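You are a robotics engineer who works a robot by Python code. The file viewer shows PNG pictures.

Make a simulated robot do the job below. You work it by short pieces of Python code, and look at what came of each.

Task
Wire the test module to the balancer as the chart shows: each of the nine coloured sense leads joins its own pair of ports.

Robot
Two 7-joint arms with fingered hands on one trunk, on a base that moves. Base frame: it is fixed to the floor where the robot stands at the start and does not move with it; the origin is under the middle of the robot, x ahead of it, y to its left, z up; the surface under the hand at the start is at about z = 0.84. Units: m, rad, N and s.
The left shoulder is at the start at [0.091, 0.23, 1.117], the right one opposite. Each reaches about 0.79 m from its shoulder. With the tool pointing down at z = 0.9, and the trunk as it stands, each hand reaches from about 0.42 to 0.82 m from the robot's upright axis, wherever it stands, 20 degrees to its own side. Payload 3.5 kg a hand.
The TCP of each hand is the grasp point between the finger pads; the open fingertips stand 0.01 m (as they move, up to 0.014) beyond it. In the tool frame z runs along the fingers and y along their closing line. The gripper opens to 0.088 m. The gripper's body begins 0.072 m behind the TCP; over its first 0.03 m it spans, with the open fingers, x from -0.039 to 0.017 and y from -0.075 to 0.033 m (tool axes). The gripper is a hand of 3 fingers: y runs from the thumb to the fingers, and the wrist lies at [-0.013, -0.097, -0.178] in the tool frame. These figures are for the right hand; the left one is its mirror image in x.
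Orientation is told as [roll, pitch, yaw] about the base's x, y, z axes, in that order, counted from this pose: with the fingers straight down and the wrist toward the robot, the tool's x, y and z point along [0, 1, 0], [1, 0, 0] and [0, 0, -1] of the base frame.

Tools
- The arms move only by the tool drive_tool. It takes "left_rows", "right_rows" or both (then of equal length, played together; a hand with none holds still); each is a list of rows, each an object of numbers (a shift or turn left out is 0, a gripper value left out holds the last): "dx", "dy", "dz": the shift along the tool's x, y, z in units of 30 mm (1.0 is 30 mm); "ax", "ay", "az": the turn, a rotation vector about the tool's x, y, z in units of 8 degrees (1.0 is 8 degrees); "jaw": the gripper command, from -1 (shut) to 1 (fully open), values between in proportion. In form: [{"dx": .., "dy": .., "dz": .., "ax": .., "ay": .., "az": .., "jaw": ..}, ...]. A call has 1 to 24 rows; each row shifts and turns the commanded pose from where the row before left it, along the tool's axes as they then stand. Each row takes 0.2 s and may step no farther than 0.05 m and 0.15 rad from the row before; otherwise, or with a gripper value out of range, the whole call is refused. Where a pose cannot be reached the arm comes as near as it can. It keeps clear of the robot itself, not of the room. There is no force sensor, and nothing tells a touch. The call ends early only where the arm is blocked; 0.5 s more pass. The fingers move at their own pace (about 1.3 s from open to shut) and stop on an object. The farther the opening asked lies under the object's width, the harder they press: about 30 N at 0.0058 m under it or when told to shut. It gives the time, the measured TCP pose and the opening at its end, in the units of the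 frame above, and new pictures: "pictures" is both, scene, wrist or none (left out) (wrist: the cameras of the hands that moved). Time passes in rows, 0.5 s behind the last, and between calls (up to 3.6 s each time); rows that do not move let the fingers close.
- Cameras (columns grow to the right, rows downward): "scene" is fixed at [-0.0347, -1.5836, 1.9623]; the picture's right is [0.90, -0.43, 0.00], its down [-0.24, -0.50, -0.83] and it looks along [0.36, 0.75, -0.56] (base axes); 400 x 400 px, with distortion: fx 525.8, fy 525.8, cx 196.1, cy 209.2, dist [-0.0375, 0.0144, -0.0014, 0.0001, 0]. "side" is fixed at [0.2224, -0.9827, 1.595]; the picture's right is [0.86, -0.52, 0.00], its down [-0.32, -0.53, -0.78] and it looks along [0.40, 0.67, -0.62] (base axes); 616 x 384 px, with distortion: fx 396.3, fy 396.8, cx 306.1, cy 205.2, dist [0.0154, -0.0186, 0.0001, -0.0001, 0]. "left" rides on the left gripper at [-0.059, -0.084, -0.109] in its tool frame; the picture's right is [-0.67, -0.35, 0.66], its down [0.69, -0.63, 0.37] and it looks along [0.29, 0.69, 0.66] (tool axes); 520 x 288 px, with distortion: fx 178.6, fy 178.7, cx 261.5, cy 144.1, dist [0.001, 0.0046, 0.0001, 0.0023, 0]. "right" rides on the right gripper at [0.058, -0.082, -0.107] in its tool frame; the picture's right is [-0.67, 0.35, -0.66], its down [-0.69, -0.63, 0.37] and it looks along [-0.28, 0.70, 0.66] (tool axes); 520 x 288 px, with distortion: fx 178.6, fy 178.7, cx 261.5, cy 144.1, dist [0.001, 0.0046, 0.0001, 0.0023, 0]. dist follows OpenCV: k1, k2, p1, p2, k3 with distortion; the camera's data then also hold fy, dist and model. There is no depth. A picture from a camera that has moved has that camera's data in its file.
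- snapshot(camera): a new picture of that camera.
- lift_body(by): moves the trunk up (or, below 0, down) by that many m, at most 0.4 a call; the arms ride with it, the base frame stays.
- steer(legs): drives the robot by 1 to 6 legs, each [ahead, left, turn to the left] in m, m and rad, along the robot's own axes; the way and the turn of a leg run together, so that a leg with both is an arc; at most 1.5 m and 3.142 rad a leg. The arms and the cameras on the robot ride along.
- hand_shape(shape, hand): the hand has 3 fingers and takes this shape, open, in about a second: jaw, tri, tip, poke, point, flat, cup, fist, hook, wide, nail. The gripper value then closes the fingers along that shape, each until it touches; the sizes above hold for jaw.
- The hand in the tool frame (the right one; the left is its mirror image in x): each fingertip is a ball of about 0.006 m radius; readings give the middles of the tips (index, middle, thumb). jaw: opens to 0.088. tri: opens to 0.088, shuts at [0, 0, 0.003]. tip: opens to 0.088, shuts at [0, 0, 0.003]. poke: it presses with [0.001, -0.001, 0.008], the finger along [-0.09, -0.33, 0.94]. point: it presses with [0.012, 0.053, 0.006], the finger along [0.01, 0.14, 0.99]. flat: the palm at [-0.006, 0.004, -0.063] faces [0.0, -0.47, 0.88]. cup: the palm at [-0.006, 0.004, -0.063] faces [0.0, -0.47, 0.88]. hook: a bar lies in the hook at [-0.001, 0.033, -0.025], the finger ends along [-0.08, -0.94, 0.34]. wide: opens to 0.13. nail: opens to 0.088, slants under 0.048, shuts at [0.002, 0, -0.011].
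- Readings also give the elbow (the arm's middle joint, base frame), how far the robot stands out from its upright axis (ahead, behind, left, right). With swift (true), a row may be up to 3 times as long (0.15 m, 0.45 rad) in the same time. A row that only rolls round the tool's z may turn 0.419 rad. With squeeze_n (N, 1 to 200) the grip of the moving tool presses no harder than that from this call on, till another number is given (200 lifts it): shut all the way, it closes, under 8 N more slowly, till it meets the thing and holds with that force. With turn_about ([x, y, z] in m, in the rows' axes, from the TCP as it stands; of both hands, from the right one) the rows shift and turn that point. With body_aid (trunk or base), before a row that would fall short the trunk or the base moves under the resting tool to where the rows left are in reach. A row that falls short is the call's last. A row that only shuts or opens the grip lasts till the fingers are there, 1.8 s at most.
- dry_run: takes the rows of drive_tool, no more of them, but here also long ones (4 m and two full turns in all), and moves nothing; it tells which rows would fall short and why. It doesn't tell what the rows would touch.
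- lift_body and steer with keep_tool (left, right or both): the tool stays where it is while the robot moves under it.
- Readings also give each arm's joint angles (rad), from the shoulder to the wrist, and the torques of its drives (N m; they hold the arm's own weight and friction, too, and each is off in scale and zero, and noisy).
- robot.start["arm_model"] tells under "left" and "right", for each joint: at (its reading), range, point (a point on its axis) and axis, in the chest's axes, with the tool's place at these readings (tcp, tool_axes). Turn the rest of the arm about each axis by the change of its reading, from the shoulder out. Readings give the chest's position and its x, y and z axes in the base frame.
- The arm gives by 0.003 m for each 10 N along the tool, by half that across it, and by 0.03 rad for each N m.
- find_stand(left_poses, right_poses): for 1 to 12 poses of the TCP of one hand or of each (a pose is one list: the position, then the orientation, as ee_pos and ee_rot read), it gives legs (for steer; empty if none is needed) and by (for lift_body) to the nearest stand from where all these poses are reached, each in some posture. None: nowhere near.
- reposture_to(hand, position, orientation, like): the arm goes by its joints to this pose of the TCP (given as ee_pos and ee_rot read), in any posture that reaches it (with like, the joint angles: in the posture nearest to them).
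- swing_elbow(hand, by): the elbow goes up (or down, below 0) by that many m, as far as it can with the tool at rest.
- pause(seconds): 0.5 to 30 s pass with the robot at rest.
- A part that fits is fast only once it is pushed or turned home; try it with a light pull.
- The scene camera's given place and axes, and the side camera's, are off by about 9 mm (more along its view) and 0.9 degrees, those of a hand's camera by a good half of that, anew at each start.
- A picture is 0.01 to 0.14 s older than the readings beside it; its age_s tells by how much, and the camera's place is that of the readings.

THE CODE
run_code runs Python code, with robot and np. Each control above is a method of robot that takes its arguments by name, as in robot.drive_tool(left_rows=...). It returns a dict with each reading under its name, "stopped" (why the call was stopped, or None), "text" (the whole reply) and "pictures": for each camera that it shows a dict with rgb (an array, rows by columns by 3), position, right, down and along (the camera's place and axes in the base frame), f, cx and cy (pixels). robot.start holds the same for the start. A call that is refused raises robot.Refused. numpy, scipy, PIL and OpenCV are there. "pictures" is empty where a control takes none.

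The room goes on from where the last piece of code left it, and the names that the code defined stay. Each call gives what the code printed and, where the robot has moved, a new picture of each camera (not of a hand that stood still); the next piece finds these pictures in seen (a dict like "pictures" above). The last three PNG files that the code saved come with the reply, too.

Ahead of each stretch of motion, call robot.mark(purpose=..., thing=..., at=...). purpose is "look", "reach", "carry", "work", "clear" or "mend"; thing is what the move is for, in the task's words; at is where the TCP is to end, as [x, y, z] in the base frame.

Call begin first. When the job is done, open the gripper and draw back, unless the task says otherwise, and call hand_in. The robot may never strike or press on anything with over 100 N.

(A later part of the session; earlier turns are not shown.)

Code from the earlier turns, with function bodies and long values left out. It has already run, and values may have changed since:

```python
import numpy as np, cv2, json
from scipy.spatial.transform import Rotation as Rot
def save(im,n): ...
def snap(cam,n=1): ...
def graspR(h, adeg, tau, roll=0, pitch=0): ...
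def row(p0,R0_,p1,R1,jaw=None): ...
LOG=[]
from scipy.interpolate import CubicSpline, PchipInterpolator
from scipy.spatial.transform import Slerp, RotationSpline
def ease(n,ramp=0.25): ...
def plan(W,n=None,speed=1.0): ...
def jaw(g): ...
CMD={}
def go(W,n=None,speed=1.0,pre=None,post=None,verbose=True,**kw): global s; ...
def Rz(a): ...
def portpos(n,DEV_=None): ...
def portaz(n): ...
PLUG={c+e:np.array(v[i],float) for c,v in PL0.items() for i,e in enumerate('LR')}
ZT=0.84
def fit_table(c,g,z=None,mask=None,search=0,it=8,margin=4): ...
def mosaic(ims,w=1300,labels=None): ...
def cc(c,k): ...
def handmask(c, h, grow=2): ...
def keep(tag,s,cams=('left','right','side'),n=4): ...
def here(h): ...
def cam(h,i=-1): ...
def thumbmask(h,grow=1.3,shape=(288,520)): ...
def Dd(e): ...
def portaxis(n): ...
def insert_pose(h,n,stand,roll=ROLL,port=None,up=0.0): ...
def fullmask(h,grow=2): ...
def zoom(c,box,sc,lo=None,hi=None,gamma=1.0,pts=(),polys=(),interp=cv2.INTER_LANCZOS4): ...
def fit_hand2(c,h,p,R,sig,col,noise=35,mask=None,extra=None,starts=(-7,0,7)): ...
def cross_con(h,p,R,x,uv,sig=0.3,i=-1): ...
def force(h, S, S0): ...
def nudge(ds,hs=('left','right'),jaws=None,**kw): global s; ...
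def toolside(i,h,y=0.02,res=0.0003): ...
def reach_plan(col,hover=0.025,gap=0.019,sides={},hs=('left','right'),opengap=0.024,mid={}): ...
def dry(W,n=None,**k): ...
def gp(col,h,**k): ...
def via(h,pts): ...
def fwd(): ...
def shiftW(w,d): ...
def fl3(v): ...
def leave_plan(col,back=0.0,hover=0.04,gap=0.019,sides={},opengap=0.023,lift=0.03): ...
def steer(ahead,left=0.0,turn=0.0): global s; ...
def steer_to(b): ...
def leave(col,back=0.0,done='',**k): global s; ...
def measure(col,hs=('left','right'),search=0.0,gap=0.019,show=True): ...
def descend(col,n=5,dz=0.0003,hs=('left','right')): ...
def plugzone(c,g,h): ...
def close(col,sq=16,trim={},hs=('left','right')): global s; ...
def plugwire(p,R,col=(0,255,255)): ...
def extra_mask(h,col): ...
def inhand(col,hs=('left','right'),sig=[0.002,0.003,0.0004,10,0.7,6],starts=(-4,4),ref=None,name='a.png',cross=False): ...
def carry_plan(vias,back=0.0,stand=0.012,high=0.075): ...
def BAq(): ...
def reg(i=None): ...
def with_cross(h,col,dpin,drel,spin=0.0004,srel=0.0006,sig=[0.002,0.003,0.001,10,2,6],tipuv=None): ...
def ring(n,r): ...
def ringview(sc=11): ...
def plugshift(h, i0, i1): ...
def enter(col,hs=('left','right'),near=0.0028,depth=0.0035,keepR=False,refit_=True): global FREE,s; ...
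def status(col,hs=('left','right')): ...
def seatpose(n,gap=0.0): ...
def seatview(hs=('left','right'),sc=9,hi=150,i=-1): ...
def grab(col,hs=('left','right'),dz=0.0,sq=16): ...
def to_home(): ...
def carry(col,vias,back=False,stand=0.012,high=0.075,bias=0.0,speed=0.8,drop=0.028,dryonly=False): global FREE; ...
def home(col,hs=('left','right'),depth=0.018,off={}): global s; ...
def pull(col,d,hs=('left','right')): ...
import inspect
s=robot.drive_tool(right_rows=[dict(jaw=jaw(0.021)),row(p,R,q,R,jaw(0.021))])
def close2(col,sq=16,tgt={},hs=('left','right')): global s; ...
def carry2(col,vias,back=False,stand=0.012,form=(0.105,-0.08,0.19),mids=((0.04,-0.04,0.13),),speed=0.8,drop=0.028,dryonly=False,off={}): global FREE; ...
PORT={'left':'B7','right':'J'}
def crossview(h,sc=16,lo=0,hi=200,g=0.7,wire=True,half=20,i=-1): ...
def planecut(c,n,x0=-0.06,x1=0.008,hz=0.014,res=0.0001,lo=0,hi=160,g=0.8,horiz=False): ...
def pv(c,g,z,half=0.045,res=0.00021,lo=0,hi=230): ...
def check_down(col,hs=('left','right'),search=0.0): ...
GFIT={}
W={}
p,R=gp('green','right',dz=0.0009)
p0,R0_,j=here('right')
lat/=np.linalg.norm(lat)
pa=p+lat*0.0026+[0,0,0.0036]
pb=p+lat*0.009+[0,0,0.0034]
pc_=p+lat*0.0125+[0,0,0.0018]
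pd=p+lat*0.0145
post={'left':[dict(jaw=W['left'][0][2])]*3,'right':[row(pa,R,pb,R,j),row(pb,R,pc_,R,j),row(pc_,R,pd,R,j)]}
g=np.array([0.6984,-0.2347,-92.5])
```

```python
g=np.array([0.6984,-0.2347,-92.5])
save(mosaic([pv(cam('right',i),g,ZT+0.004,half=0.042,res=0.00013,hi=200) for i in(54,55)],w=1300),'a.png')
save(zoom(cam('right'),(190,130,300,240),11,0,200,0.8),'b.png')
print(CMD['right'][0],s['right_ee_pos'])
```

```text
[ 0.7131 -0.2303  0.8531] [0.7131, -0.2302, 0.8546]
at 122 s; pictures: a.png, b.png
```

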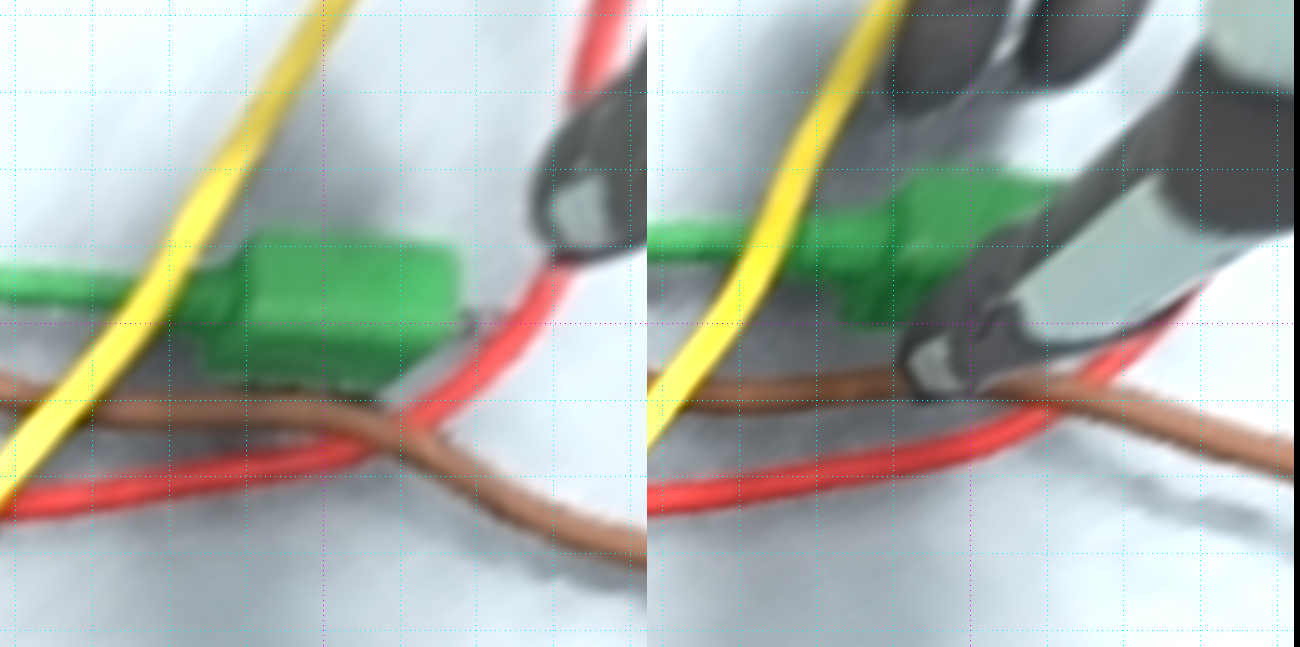

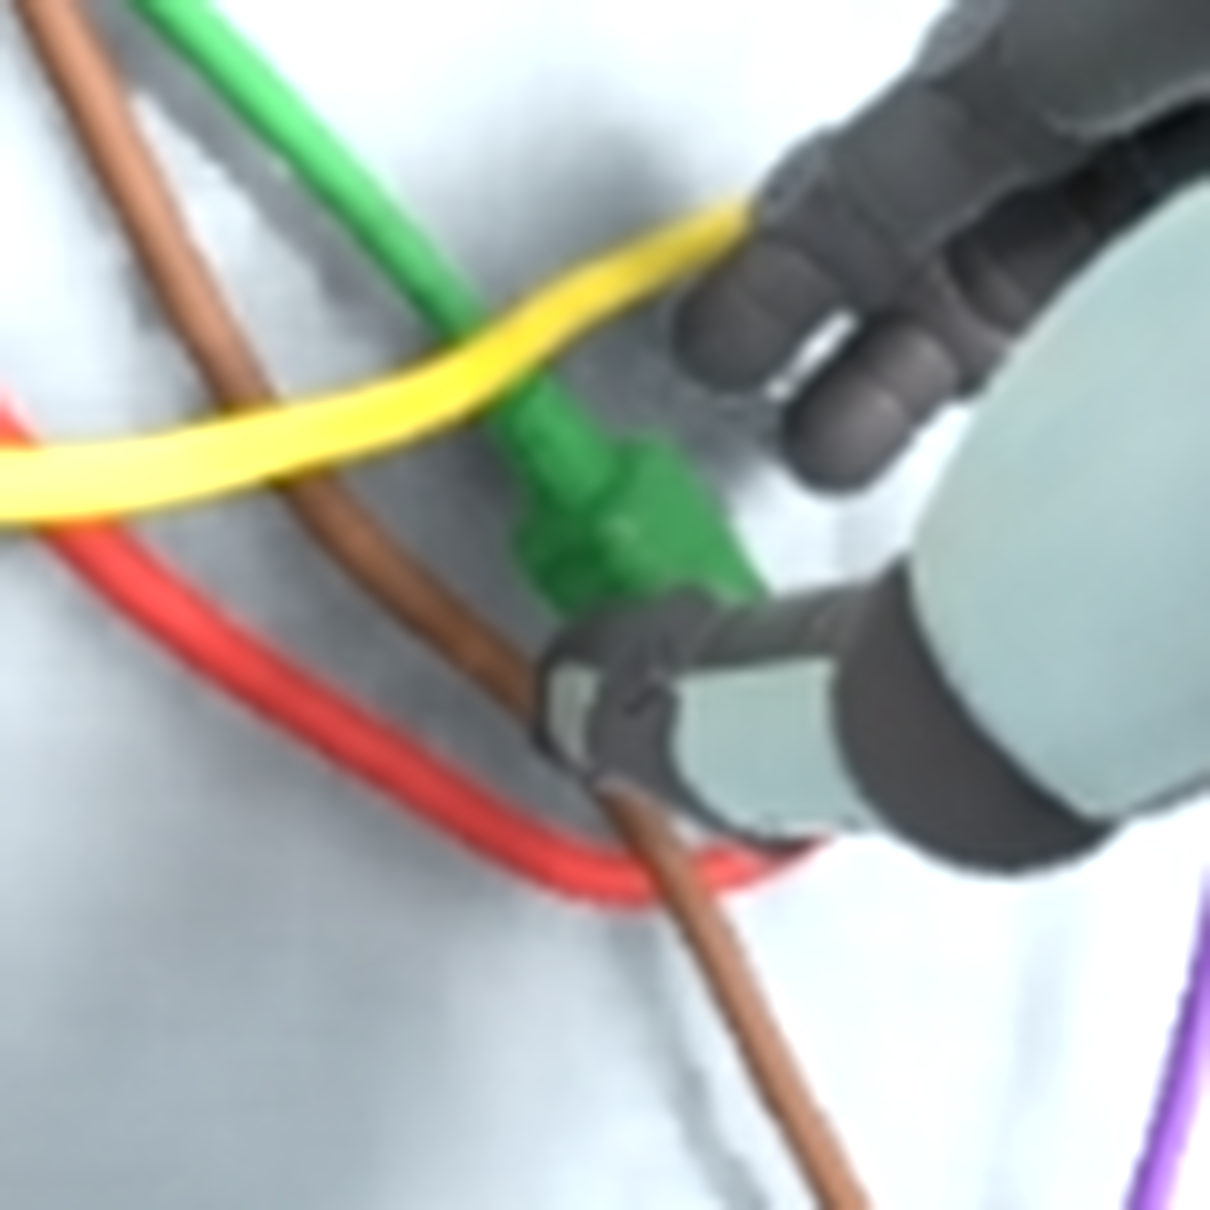

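```python
p,R,j=CMD['right']
pa=p+[0,0,0.004];pb=p+lat*0.005+[0,0,0.0032];pc_=p+lat*0.0065+[0,0,0.0001]
robot.mark(purpose='mend',thing='green sense lead',at=fl3(pc_))
p0,R0_=LOG[-1]['tool']['right']
s=robot.drive_tool(right_rows=[row(p,R,pa,R,j),row(pa,R,pb,R,j),row(pb,R,pc_,R,j)]);CMD['right']=(pc_,R,j)
L=keep('down2_green',s)
def fit_down(col,h,g,sig=[0.002,0.003,0.0002,1,0.5,6]):
    p,R,d=fit_hand2(cam(h),h,np.r_[g[:2],ZT+0.0054],Rz(g[2]),sig,col,starts=(-4,4),mask=thumbmask(h));g2=np.array([p[0],p[1],np.degrees(np.arctan2(R[1,0],R[0,0]))])
    pt,Rt=LOG[-1]['tool'][h]
    print(h,'tips above bench',(((pt+np.array(s[h+'_fingertips'])@Rt.T)[:,2]-0.006-ZT)*1000).round(1),s[h+'_fingertips'],'plug',g2,'rms %.1f'%d['rms'],'TCP in plug frame mm',(Rz(g2[2]).T@(pt-np.r_[g2[:2],ZT])*1000).round(1))
    return g2,zoom(cam(h),(232,140,302,210) if h=='left' else (218,140,288,210),9,0,200,0.8,polys=plugwire(p,R))
gl,il=fit_down('green','left',PLUG['greenL']);gr,ir=fit_down('green','right',np.array([0.7155,-0.235,-95]))
save(mosaic([il,ir,pv(cam('right'),g,ZT+0.004,half=0.042,res=0.00013,hi=200)]),'a.png')
```

```text
56 down2_green left fused [0.7313 0.402  0.8527] err mm [-0.8 -0.9  0.1] mrad [5. 2. 3.]
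56 down2_green right fused [ 0.7207 -0.2306  0.854 ] err mm [1.1 0.  0.8] mrad [-3.  4. -2.]
left tips above bench [0.5 5.1 1.8] [[-0.0044, 0.015, 0.0037], [0.0087, 0.0152, 0.0025], [0.0, -0.0158, 0.0014]] plug [ 0.7326  0.407  86.1297] rms 3.4 TCP in plug frame mm [-5.   1.  10.2]
right tips above bench [0.6 5.7 2.7] [[0.0054, 0.0144, 0.0046], [-0.0092, 0.0151, 0.0033], [0.0008, -0.0151, 0.0017]] plug [  0.7179  -0.233  -85.6296] rms 2.7 TCP in plug frame mm [-2.2  3.  11.5]
at 124 s; pictures: scene, right, side, a.png
```

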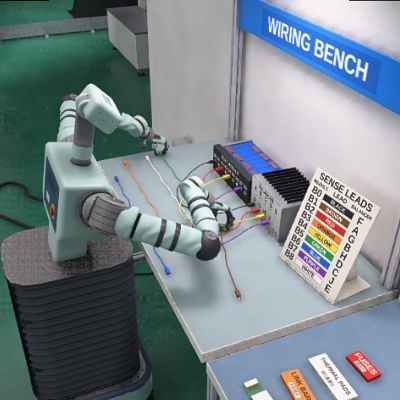

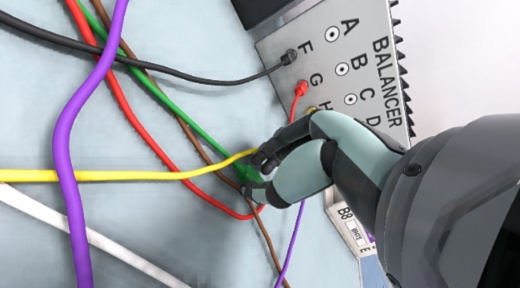

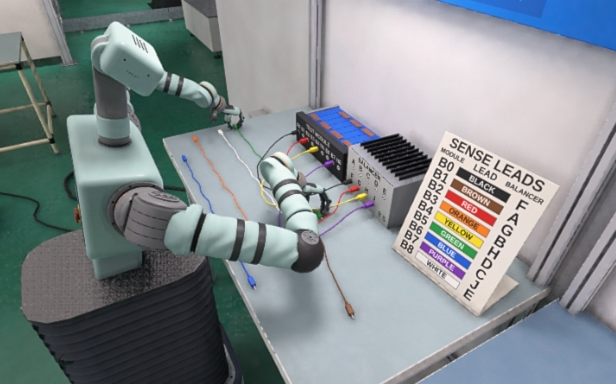

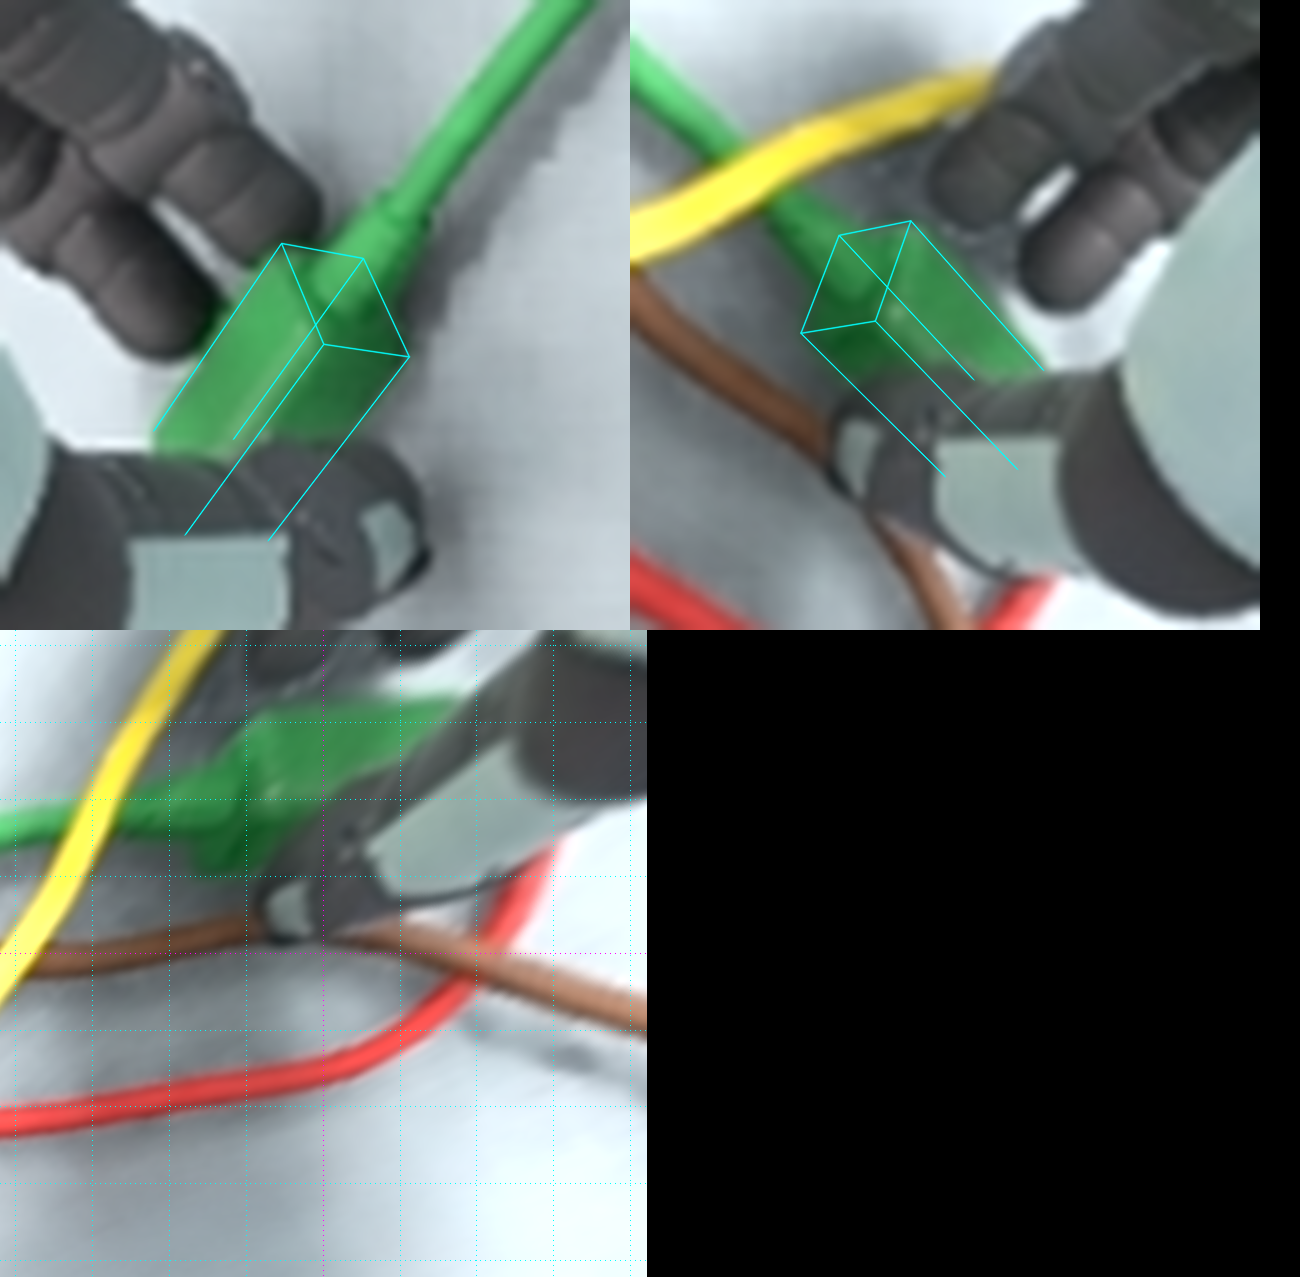

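```python
PLUG['greenL']=gl;PLUG['greenR']=np.array([gr[0],gr[1],-87.0])
q,Rq=gp('green','right',dz=0.0008);lat=Rq[:,1]*[1,1,0];lat/=np.linalg.norm(lat);p,R,j=CMD['right']
seq=[(q-lat*0.0035+[0,0,-0.0003],Rq),(q-lat*0.0035+[0,0,0.007],Rq),(q+lat*0.0008+[0,0,0.0065],Rq),(q+lat*0.0006+[0,0,0.001],Rq),(q+lat*0.0003,Rq)]
rows=[]
for a,b in seq: rows.append(row(p,R,a,b,j));p,R=a,b
s=robot.drive_tool(right_rows=rows);CMD['right']=(p,R,j)
L=keep('down3_green',s)
gr,ir=fit_down('green','right',PLUG['greenR'])
save(mosaic([ir,pv(cam('right'),g,ZT+0.004,half=0.042,res=0.00013,hi=200)]),'a.png')
```

```text
57 down3_green left fused [0.7313 0.4016 0.8525] err mm [-0.8 -1.3 -0.1] mrad [5. 2. 3.]
57 down3_green right fused [ 0.7185 -0.2286  0.8526] err mm [ 0.6 -0.6 -0.4] mrad [-6.  5. -4.]
right tips above bench [-0.8  4.3  1.3] [[0.0054, 0.0144, 0.0046], [-0.0092, 0.0151, 0.0033], [0.0008, -0.0151, 0.0017]] plug [  0.7171  -0.2323 -81.6882] rms 2.9 TCP in plug frame mm [-3.5  2.  10.1]
at 125 s; pictures: scene, right, side, a.png
```

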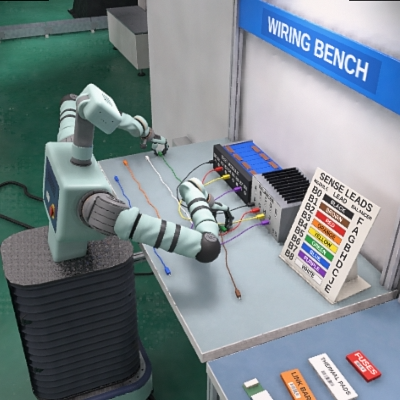

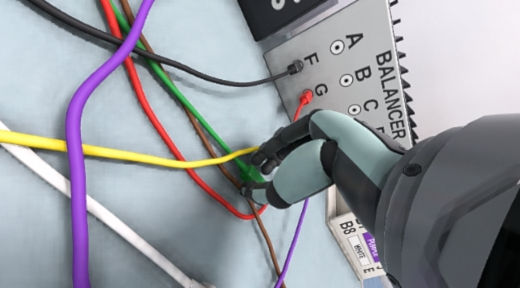

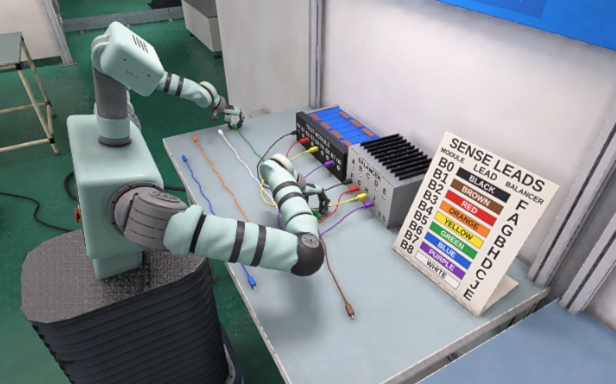

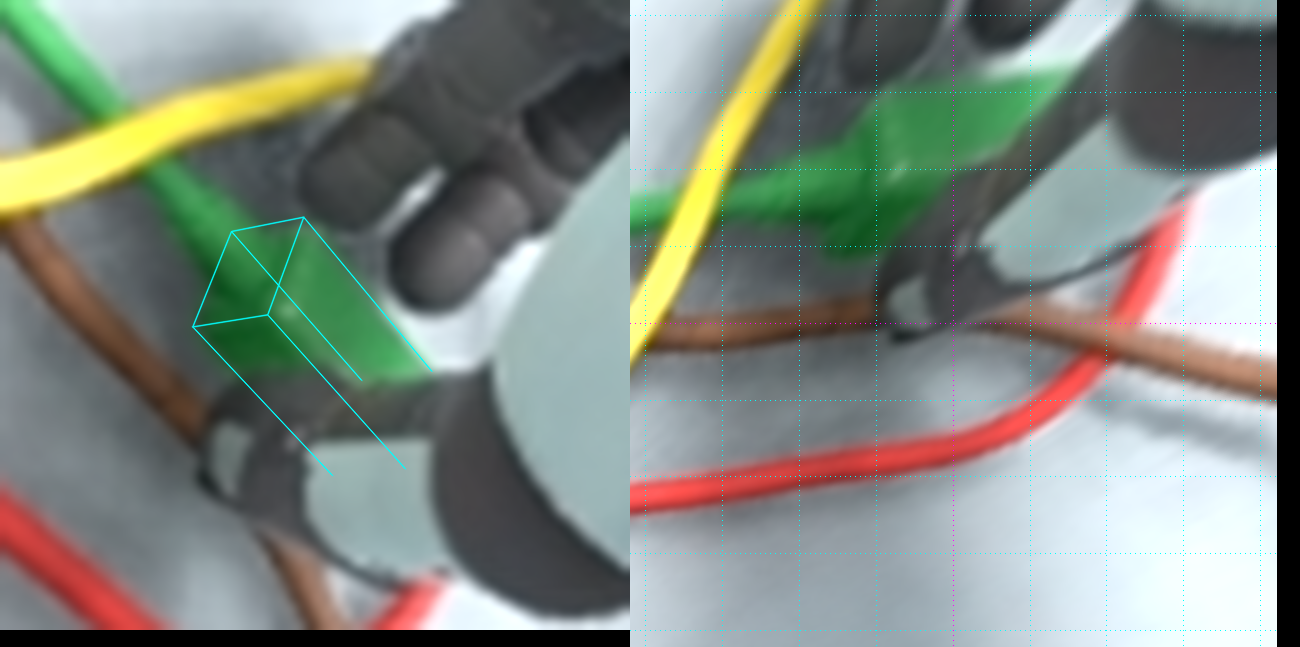

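```python
PLUG['greenR']=np.array([gr[0],gr[1],-83.0])
q,Rq=gp('green','right',dz=0.0012);lat=Rq[:,1]*[1,1,0];lat/=np.linalg.norm(lat)
ql,Rl=gp('green','left',dz=0.0005)
robot.mark(purpose='reach',thing='green sense lead',at=fl3(ql))
close2('green',tgt={'right':(q+lat*0.0007,Rq),'left':(ql,Rl)})
```

```text
58 shut_green left fused [0.733  0.4017 0.8531] err mm [ 0.7 -0.3  0.4] mrad [ 0. -4.  1.]
58 shut_green right fused [ 0.7164 -0.2268  0.8534] err mm [-0.7  0.4 -0. ] mrad [ 4. -3.  1.]
left gap 0.0131 [[-0.0044, 0.0108, 0.0038], [0.0087, 0.0107, 0.0014], [-0.0001, -0.0093, 0.0012]]
left x [ 0.13 -0.05  0.02 -2.09  0.    0.25 -0.09] tipsd [0.47 0.81 0.36] rms 3.1 in tool [3.9 0.4 6.2] [ 0.966 -0.004  0.259] tip [30.4  0.3 13.3]
right gap 0.0061 [[0.005, 0.0076, 0.0025], [-0.009, 0.0093, 0.0033], [-0.0004, -0.0114, 0.0036]]
right x [-0.19 -0.69 -0.07  1.56 -0.08  2.68 -0.09] tipsd [0.63 1.17 0.37] rms 2.5 in tool [-3.8 -2.6  6.4] [-0.965  0.046  0.257] tip [-30.2  -1.3  13.4]
at 127 s; pictures: scene, right, left, side, a.png
```

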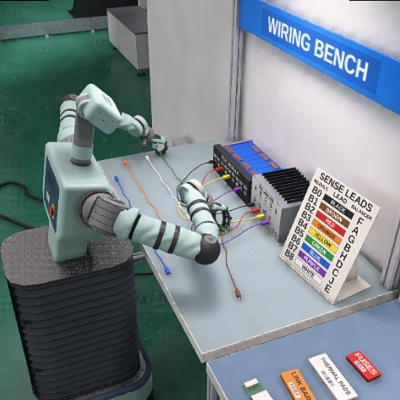

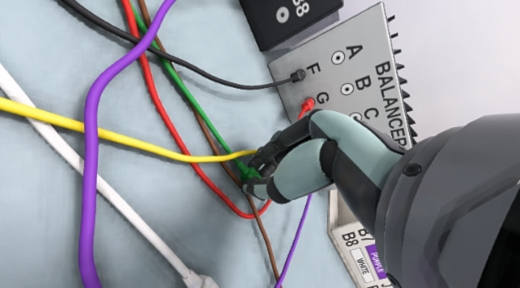

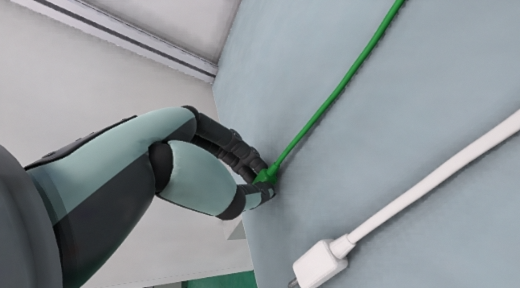

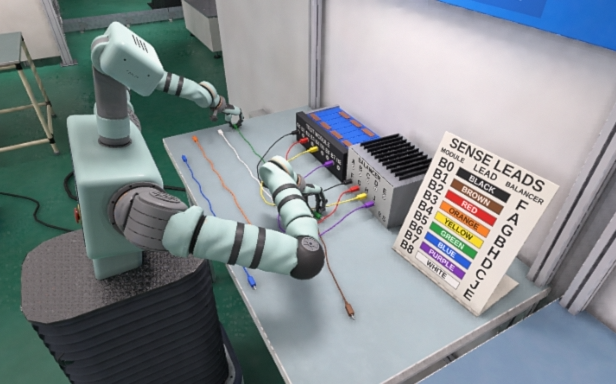

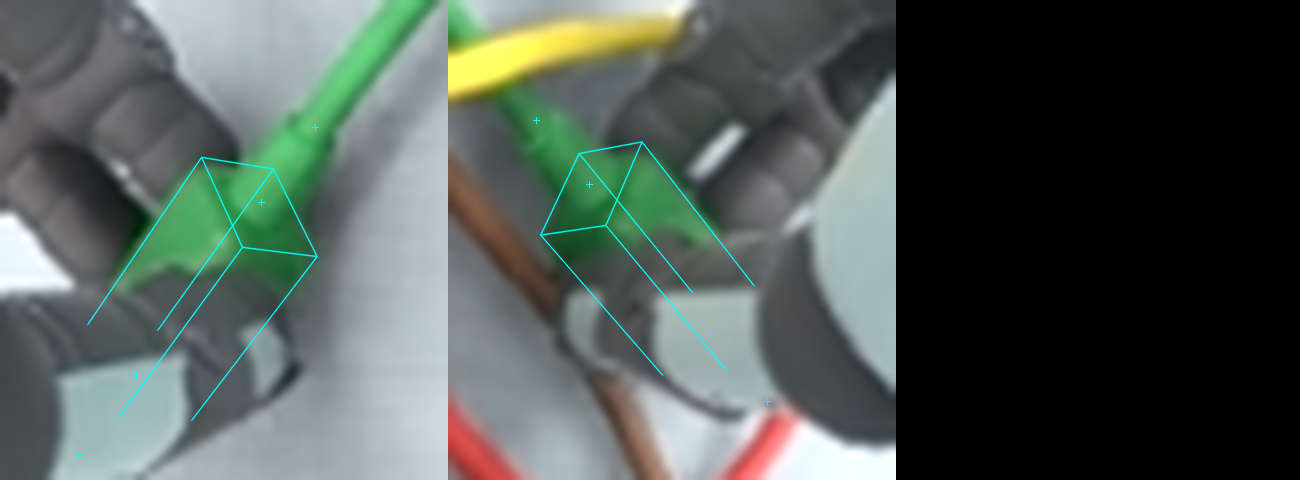

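```python
def plan_sync(W,speed=1.0,n=None):
    hs=list(W);K=len(W[hs[0]]);Ps={h:np.array([w[0] for w in W[h]],float) for h in hs};Rs={h:Rot.from_matrix(np.array([w[1] for w in W[h]])) for h in hs}
    seg=[max(max(np.linalg.norm(Ps[h][i+1]-Ps[h][i])/0.04,(Rs[h][i].inv()*Rs[h][i+1]).magnitude()/0.13,0.5) for h in hs) for i in range(K-1)]
    T=np.r_[0,np.cumsum(seg)];t=np.linspace(0,T[-1],600);C={}
    for h in hs:
        p=PchipInterpolator(T,Ps[h])(t);rv=(Rs[h]*Rs[h][0].inv()).as_rotvec();R=Rot.from_rotvec(PchipInterpolator(T,rv)(t))*Rs[h][0];C[h]=(p,R,np.interp(t,T,[w[2] for w in W[h]]))
    ds=np.max([np.maximum(np.linalg.norm(np.diff(p,axis=0),axis=1)/0.04,(R[:-1].inv()*R[1:]).magnitude()/0.13) for p,R,_ in C.values()],0)+1e-6;S=np.r_[0,np.cumsum(ds)]
    if n is None: n=max(2,int(np.ceil(S[-1]*1.25/speed)))
    idx=np.interp(ease(n)*S[-1],S,np.arange(len(S)));out={};poses={}
    for h,(p,R,j) in C.items():
        pp=np.array([np.interp(idx,np.arange(len(S)),p[:,i]) for i in range(3)]).T;RR=Slerp(np.arange(len(S)),R)(np.clip(idx,0,len(S)-1)).as_matrix();jj=np.interp(idx,np.arange(len(S)),j)
        out[h+'_rows']=[row(pp[i],RR[i],pp[i+1],RR[i+1],np.clip(jj[i+1],-1,1)) for i in range(n)];poses[h]=(pp,RR)
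    return out,poses
def dry_sync(W):
    rows,ps=plan_sync(W,n=24);t=robot.dry_run(**rows)['text'];print('\n'.join(l for l in t.split('\n') if 'fingertips' not in l))
    if len(W)==2: print('separation',np.linalg.norm(ps['left'][0]-ps['right'][0],axis=1).round(3))
    return 'every row is in reach' in t
def go_sync(W,speed=0.8,n=None,**kw):
    global s
    rows,ps=plan_sync(W,speed,n);N=len(next(iter(rows.values())))
    for i in range(0,N,24):
        s=robot.drive_tool(**{k:v[i:i+24] for k,v in rows.items()},**kw)
        if s['stopped']: print('STOPPED',s['stopped']);break
    for h,w in W.items(): CMD[h]=(np.array(w[-1][0],float),w[-1][1],w[-1][2])
    print('rows',N,'stopped',s['stopped'])
def ways(h,pts,j=-1):
    p,R,_=here(h);return [(p,R,j)]+[(*v,j) for v in via(h,pts)]
def tailw(h,stand=0.012,mids=(),drop=0.028):
    pf,Rf=insert_pose(h,PORT[h],stand);ax=portaxis(PORT[h])
    return [(pf-ax*m[0]+[0,m[1],m[2]],Rf,-1) for m in mids]+[(pf-ax*0.010+[0,0,drop],Rf,-1),(pf,Rf,-1)]
PORT={'left':'B5','right':'D'}
W1={'left':ways('left',[(0.729,0.395,0.875,86),(0.62,0.365,0.95,86),(0.47,0.305,1.0,86)]),
    'right':ways('right',[(0.716,-0.221,0.872,-83),(0.705,-0.225,0.905,-78),(0.695,-0.24,0.925,-68)])}
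W2={'left':W1['left']+[(*v,-1) for v in via('left',[(0.53,0.13,1.07,55),(0.70,0.04,1.04,15)])]+tailw('left'),
    'right':W1['right']+[(*v,-1) for v in via('right',[(0.70,-0.24,0.98,-48),(0.745,-0.26,1.01,-20)])]+tailw('right',drop=0.02)}
dry_sync(W1);dry_sync(W2)
```

```text
left hand would fall short: row 18, 19, 20, 21, 22, 23, 24 (row 18: joint 1, 4 at its end (1 is at the shoulder); short by 0.009 m and 0.0 rad; the last pose is in reach with the trunk moved by -0.1 m; with body_aid the robot looks for a place from which the rows are in reach)
separation [0.629 0.627 0.623 0.618 0.614 0.61  0.607 0.605 0.603 0.601 0.6   0.599 0.597 0.596 0.595 0.594 0.593 0.593 0.592 0.593 0.593 0.593 0.594 0.594 0.594]
left hand would fall short: row 8, 9, 10, 11, 12, 13, 14, 15, 19, 20, 21, 22, 23, 24 (row 8: joint 4 at its end (1 is at the shoulder); short by 0.03 m and 0.0 rad; another posture of the arm reaches the last pose; with body_aid the robot looks for a place from which the rows are in reach)
separation [0.629 0.623 0.614 0.608 0.603 0.6   0.597 0.599 0.603 0.594 0.553 0.509 0.464 0.421 0.385 0.356 0.331 0.312 0.299 0.297 0.299 0.303 0.306 0.307 0.307]
at 127 s; pictures: scene, side
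```

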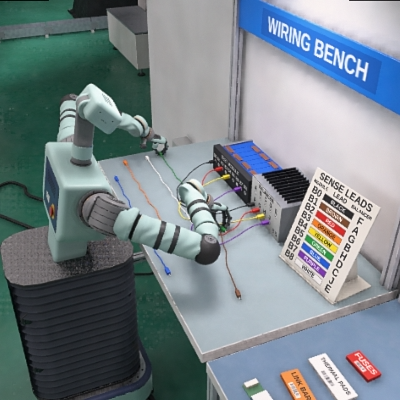

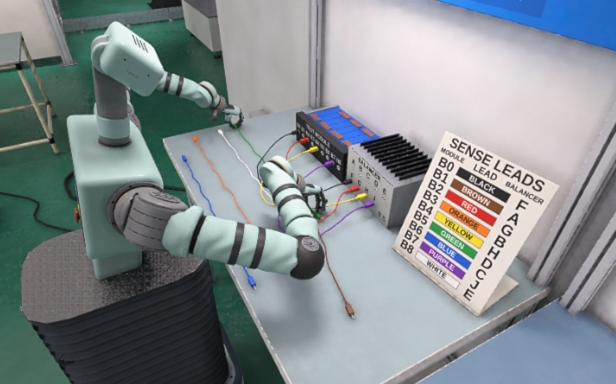

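```python
for L3,L4 in [((0.56,0.33,0.96,84),(0.62,0.16,1.03,55)),((0.54,0.33,0.93,80),(0.61,0.16,1.0,50)),((0.58,0.34,1.02,80),(0.63,0.16,1.06,50)),((0.55,0.32,0.97,70),(0.62,0.15,1.02,42))]:
  for R3 in[(0.665,-0.25,0.935,-72)]:
    W2={'left':ways('left',[(0.729,0.395,0.875,86),(0.65,0.37,0.93,86),L3,L4,(0.73,0.05,1.02,15)])+tailw('left'),
        'right':ways('right',[(0.716,-0.221,0.872,-83),(0.695,-0.228,0.908,-79),R3,(0.68,-0.25,0.98,-48),(0.745,-0.26,1.01,-20)])+tailw('right',drop=0.02)}
    print(L3,R3);dry_sync(W2)
```

```text
(0.56, 0.33, 0.96, 84) (0.665, -0.25, 0.935, -72)
left hand would fall short: row 19, 20, 21, 22, 23, 24 (row 19: joint 1, 2 at its end (1 is at the shoulder); short by 0.022 m and 0.052 rad; another posture of the arm reaches the last pose; with body_aid the robot looks for a place from which the rows are in reach)
separation [0.629 0.624 0.616 0.61  0.606 0.602 0.599 0.599 0.58  0.543 0.506 0.468 0.43  0.398 0.373 0.353 0.334 0.317 0.303 0.3   0.302 0.304 0.306 0.307 0.307]
(0.54, 0.33, 0.93, 80) (0.665, -0.25, 0.935, -72)
left hand would fall short: row 9, 10, 20, 21, 22, 23, 24 (row 9: joint 1, 4 at its end (1 is at the shoulder); short by 0.019 m and 0.035 rad; another posture of the arm reaches the last pose; with body_aid the robot looks for a place from which the rows are in reach)
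separation [0.629 0.624 0.616 0.61  0.606 0.602 0.599 0.601 0.598 0.56  0.522 0.485 0.448 0.412 0.382 0.357 0.336 0.316 0.303 0.3   0.301 0.304 0.306 0.307 0.307]
(0.58, 0.34, 1.02, 80) (0.665, -0.25, 0.935, -72)
every row is in reach
separation [0.629 0.624 0.616 0.61  0.605 0.601 0.6   0.605 0.605 0.572 0.533 0.493 0.453 0.415 0.385 0.359 0.337 0.317 0.303 0.3   0.302 0.304 0.306 0.307 0.307]
(0.55, 0.32, 0.97, 70) (0.665, -0.25, 0.935, -72)
every row is in reach
separation [0.629 0.624 0.616 0.61  0.606 0.602 0.598 0.597 0.592 0.566 0.529 0.492 0.455 0.417 0.383 0.356 0.333 0.313 0.302 0.3   0.302 0.304 0.306 0.307 0.307]
at 127 s; pictures: scene, side
```

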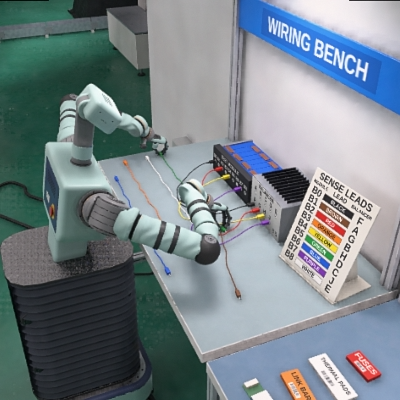

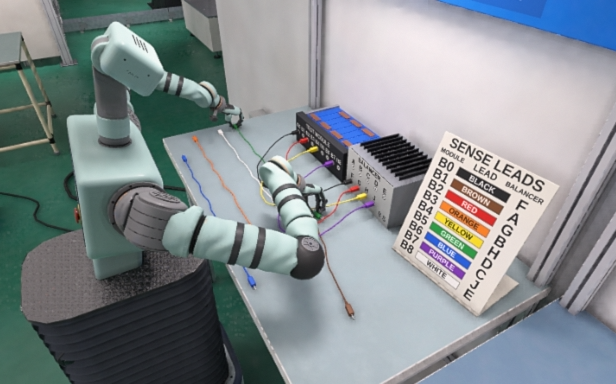

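```python
WL=ways('left',[(0.729,0.395,0.875,86),(0.65,0.37,0.94,84),(0.565,0.335,1.015,76),(0.625,0.155,1.05,46),(0.73,0.05,1.02,15)])+tailw('left')
WR=ways('right',[(0.716,-0.221,0.872,-83),(0.693,-0.228,0.912,-79),(0.66,-0.252,0.95,-72),(0.68,-0.25,0.99,-48),(0.745,-0.26,1.01,-20)])+tailw('right',drop=0.02)
if dry_sync({'left':WL,'right':WR}) and dry_sync({'left':WL[:4],'right':WR[:4]}):
    robot.mark(purpose='carry',thing='green sense lead to B5 and D',at=fl3(WL[-1][0]))
    go_sync({'left':WL[:4],'right':WR[:4]},speed=0.6)
    L=keep('sweep_green',s,n=3)
    cs=cc(L['pics']['side'],'side');save(zoom(cs,(170,100,400,290),5,0,255,0.9),'a.png')
    save(mosaic([zoom(cam('left'),(0,0,520,288),2.4,0,220,0.8),zoom(cam('right'),(0,0,520,288),2.4,0,220,0.8)],w=1250),'b.png')
    print(s['left_fingertips'],s['right_fingertips'],[force(h,s,LOG[-2]['s']).round(1) for h in('left','right')])
```

```text
every row is in reach
separation [0.629 0.624 0.616 0.61  0.606 0.602 0.599 0.603 0.605 0.577 0.538 0.499 0.459 0.42  0.387 0.359 0.336 0.315 0.302 0.3   0.302 0.304 0.306 0.307 0.307]
every row is in reach
separation [0.629 0.627 0.624 0.62  0.616 0.613 0.61  0.608 0.606 0.605 0.603 0.602 0.601 0.599 0.598 0.598 0.597 0.597 0.597 0.597 0.597 0.598 0.598 0.598 0.598]
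rows 13 stopped None
59 sweep_green left fused [0.5668 0.3363 1.0152] err mm [1.8 1.3 0.2] mrad [-3.  1. -2.]
59 sweep_green right fused [ 0.6592 -0.2524  0.9502] err mm [-0.8 -0.4  0.2] mrad [-2.  1.  0.]
[[-0.0044, 0.0108, 0.0038], [0.0087, 0.0107, 0.0014], [-0.0001, -0.0093, 0.0012]] [[0.0051, 0.0081, 0.0034], [-0.0105, 0.0088, 0.0029], [-0.0004, -0.0114, 0.0036]] [array([ 13.5,   1.6, -14.4]), array([-0.8, -0.9,  1.2])]
at 130 s; pictures: scene, right, left, side, a.png, b.png
```

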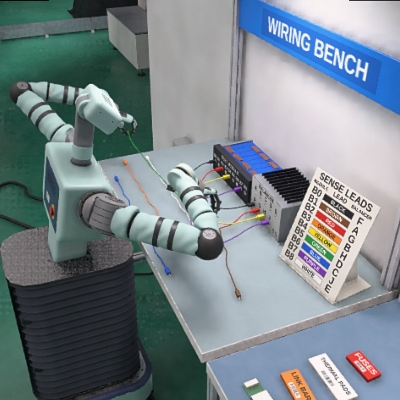

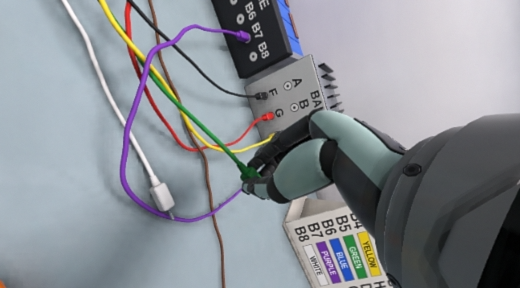

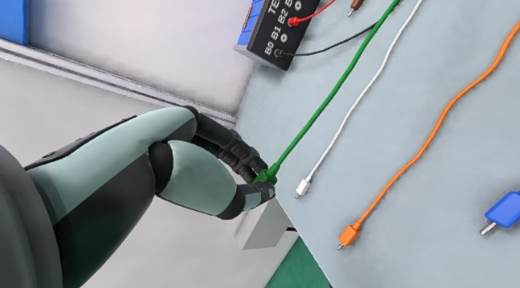

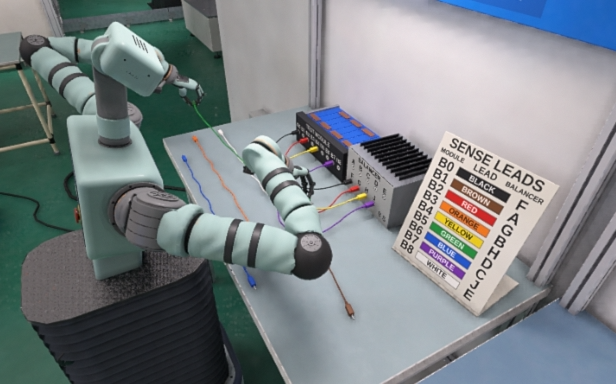

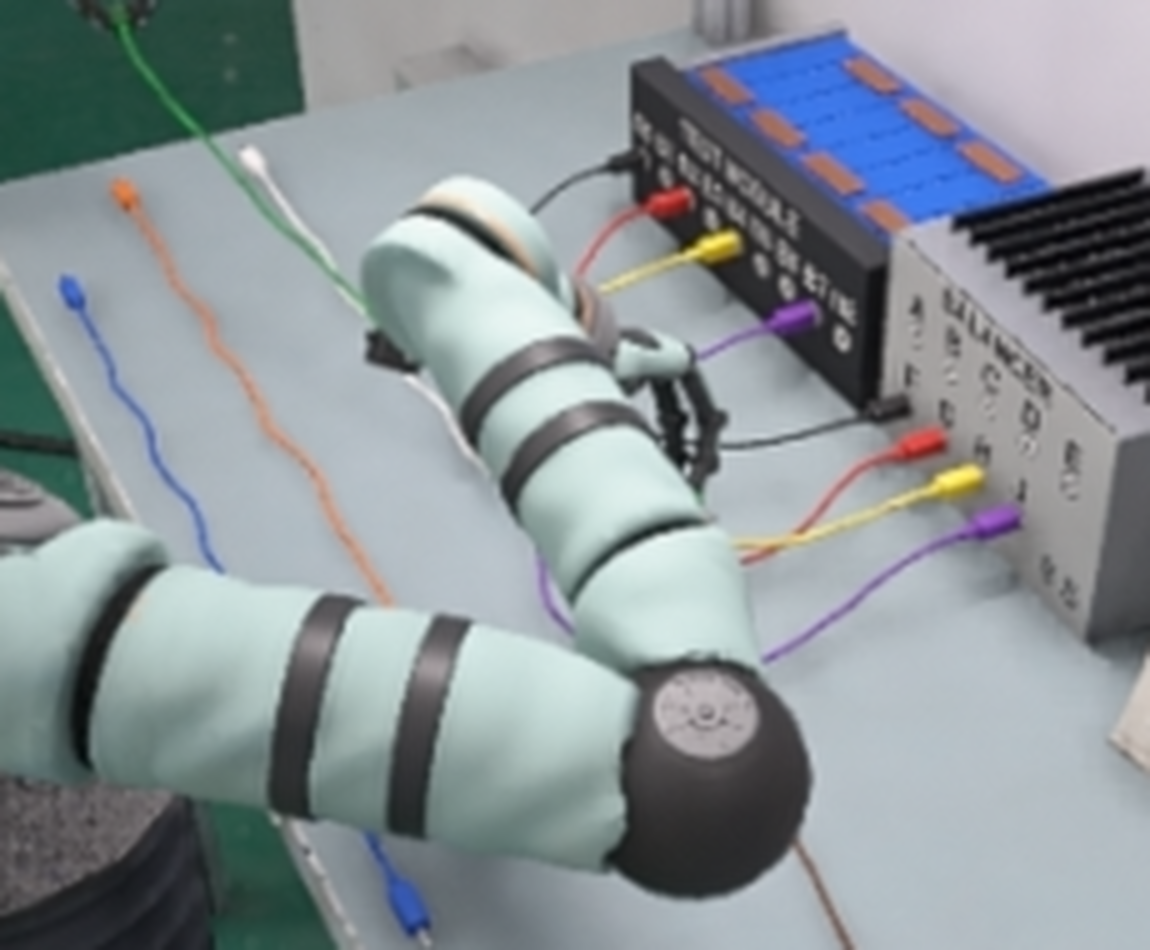

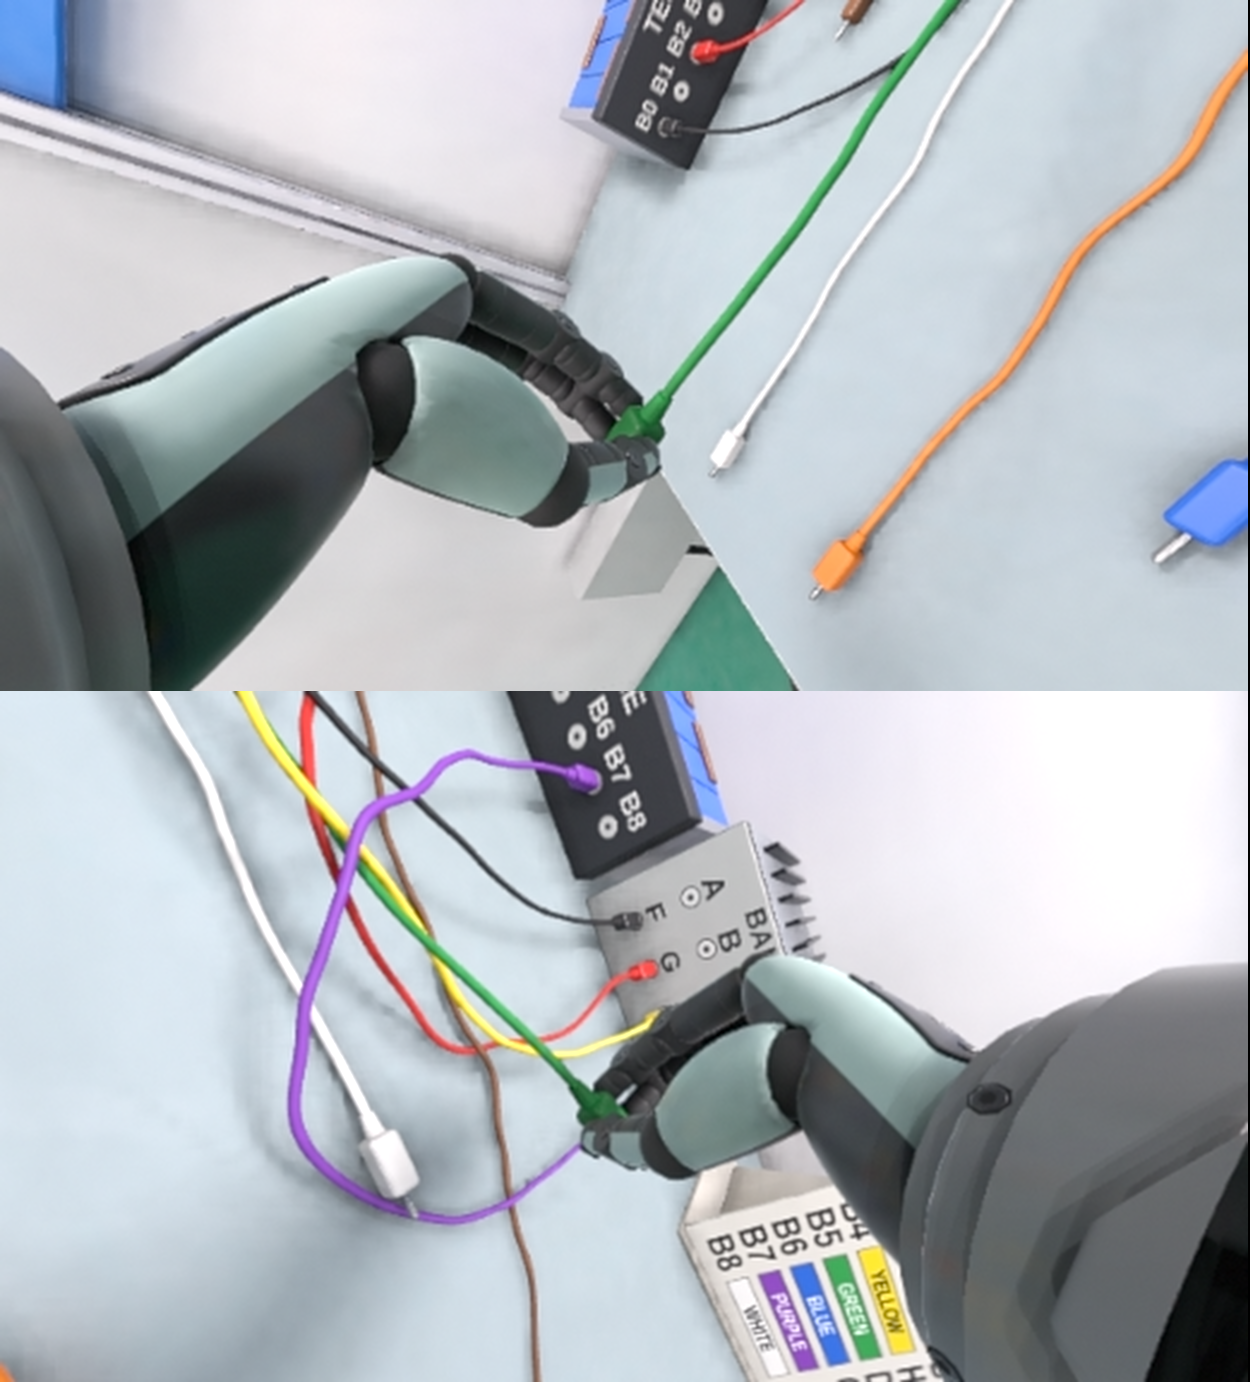

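```python
c0=snap('scene',8);save(zoom(c0,(110,110,270,260),8,0,255,0.9),'a.png')
save(mosaic([zoom(cam('left'),(260,0,450,70),6.5,0,220,0.8),zoom(cam('right'),(50,0,240,110),6.5,0,220,0.8)],w=1250),'b.png')
```

```text
at 130 s; pictures: a.png, b.png
```

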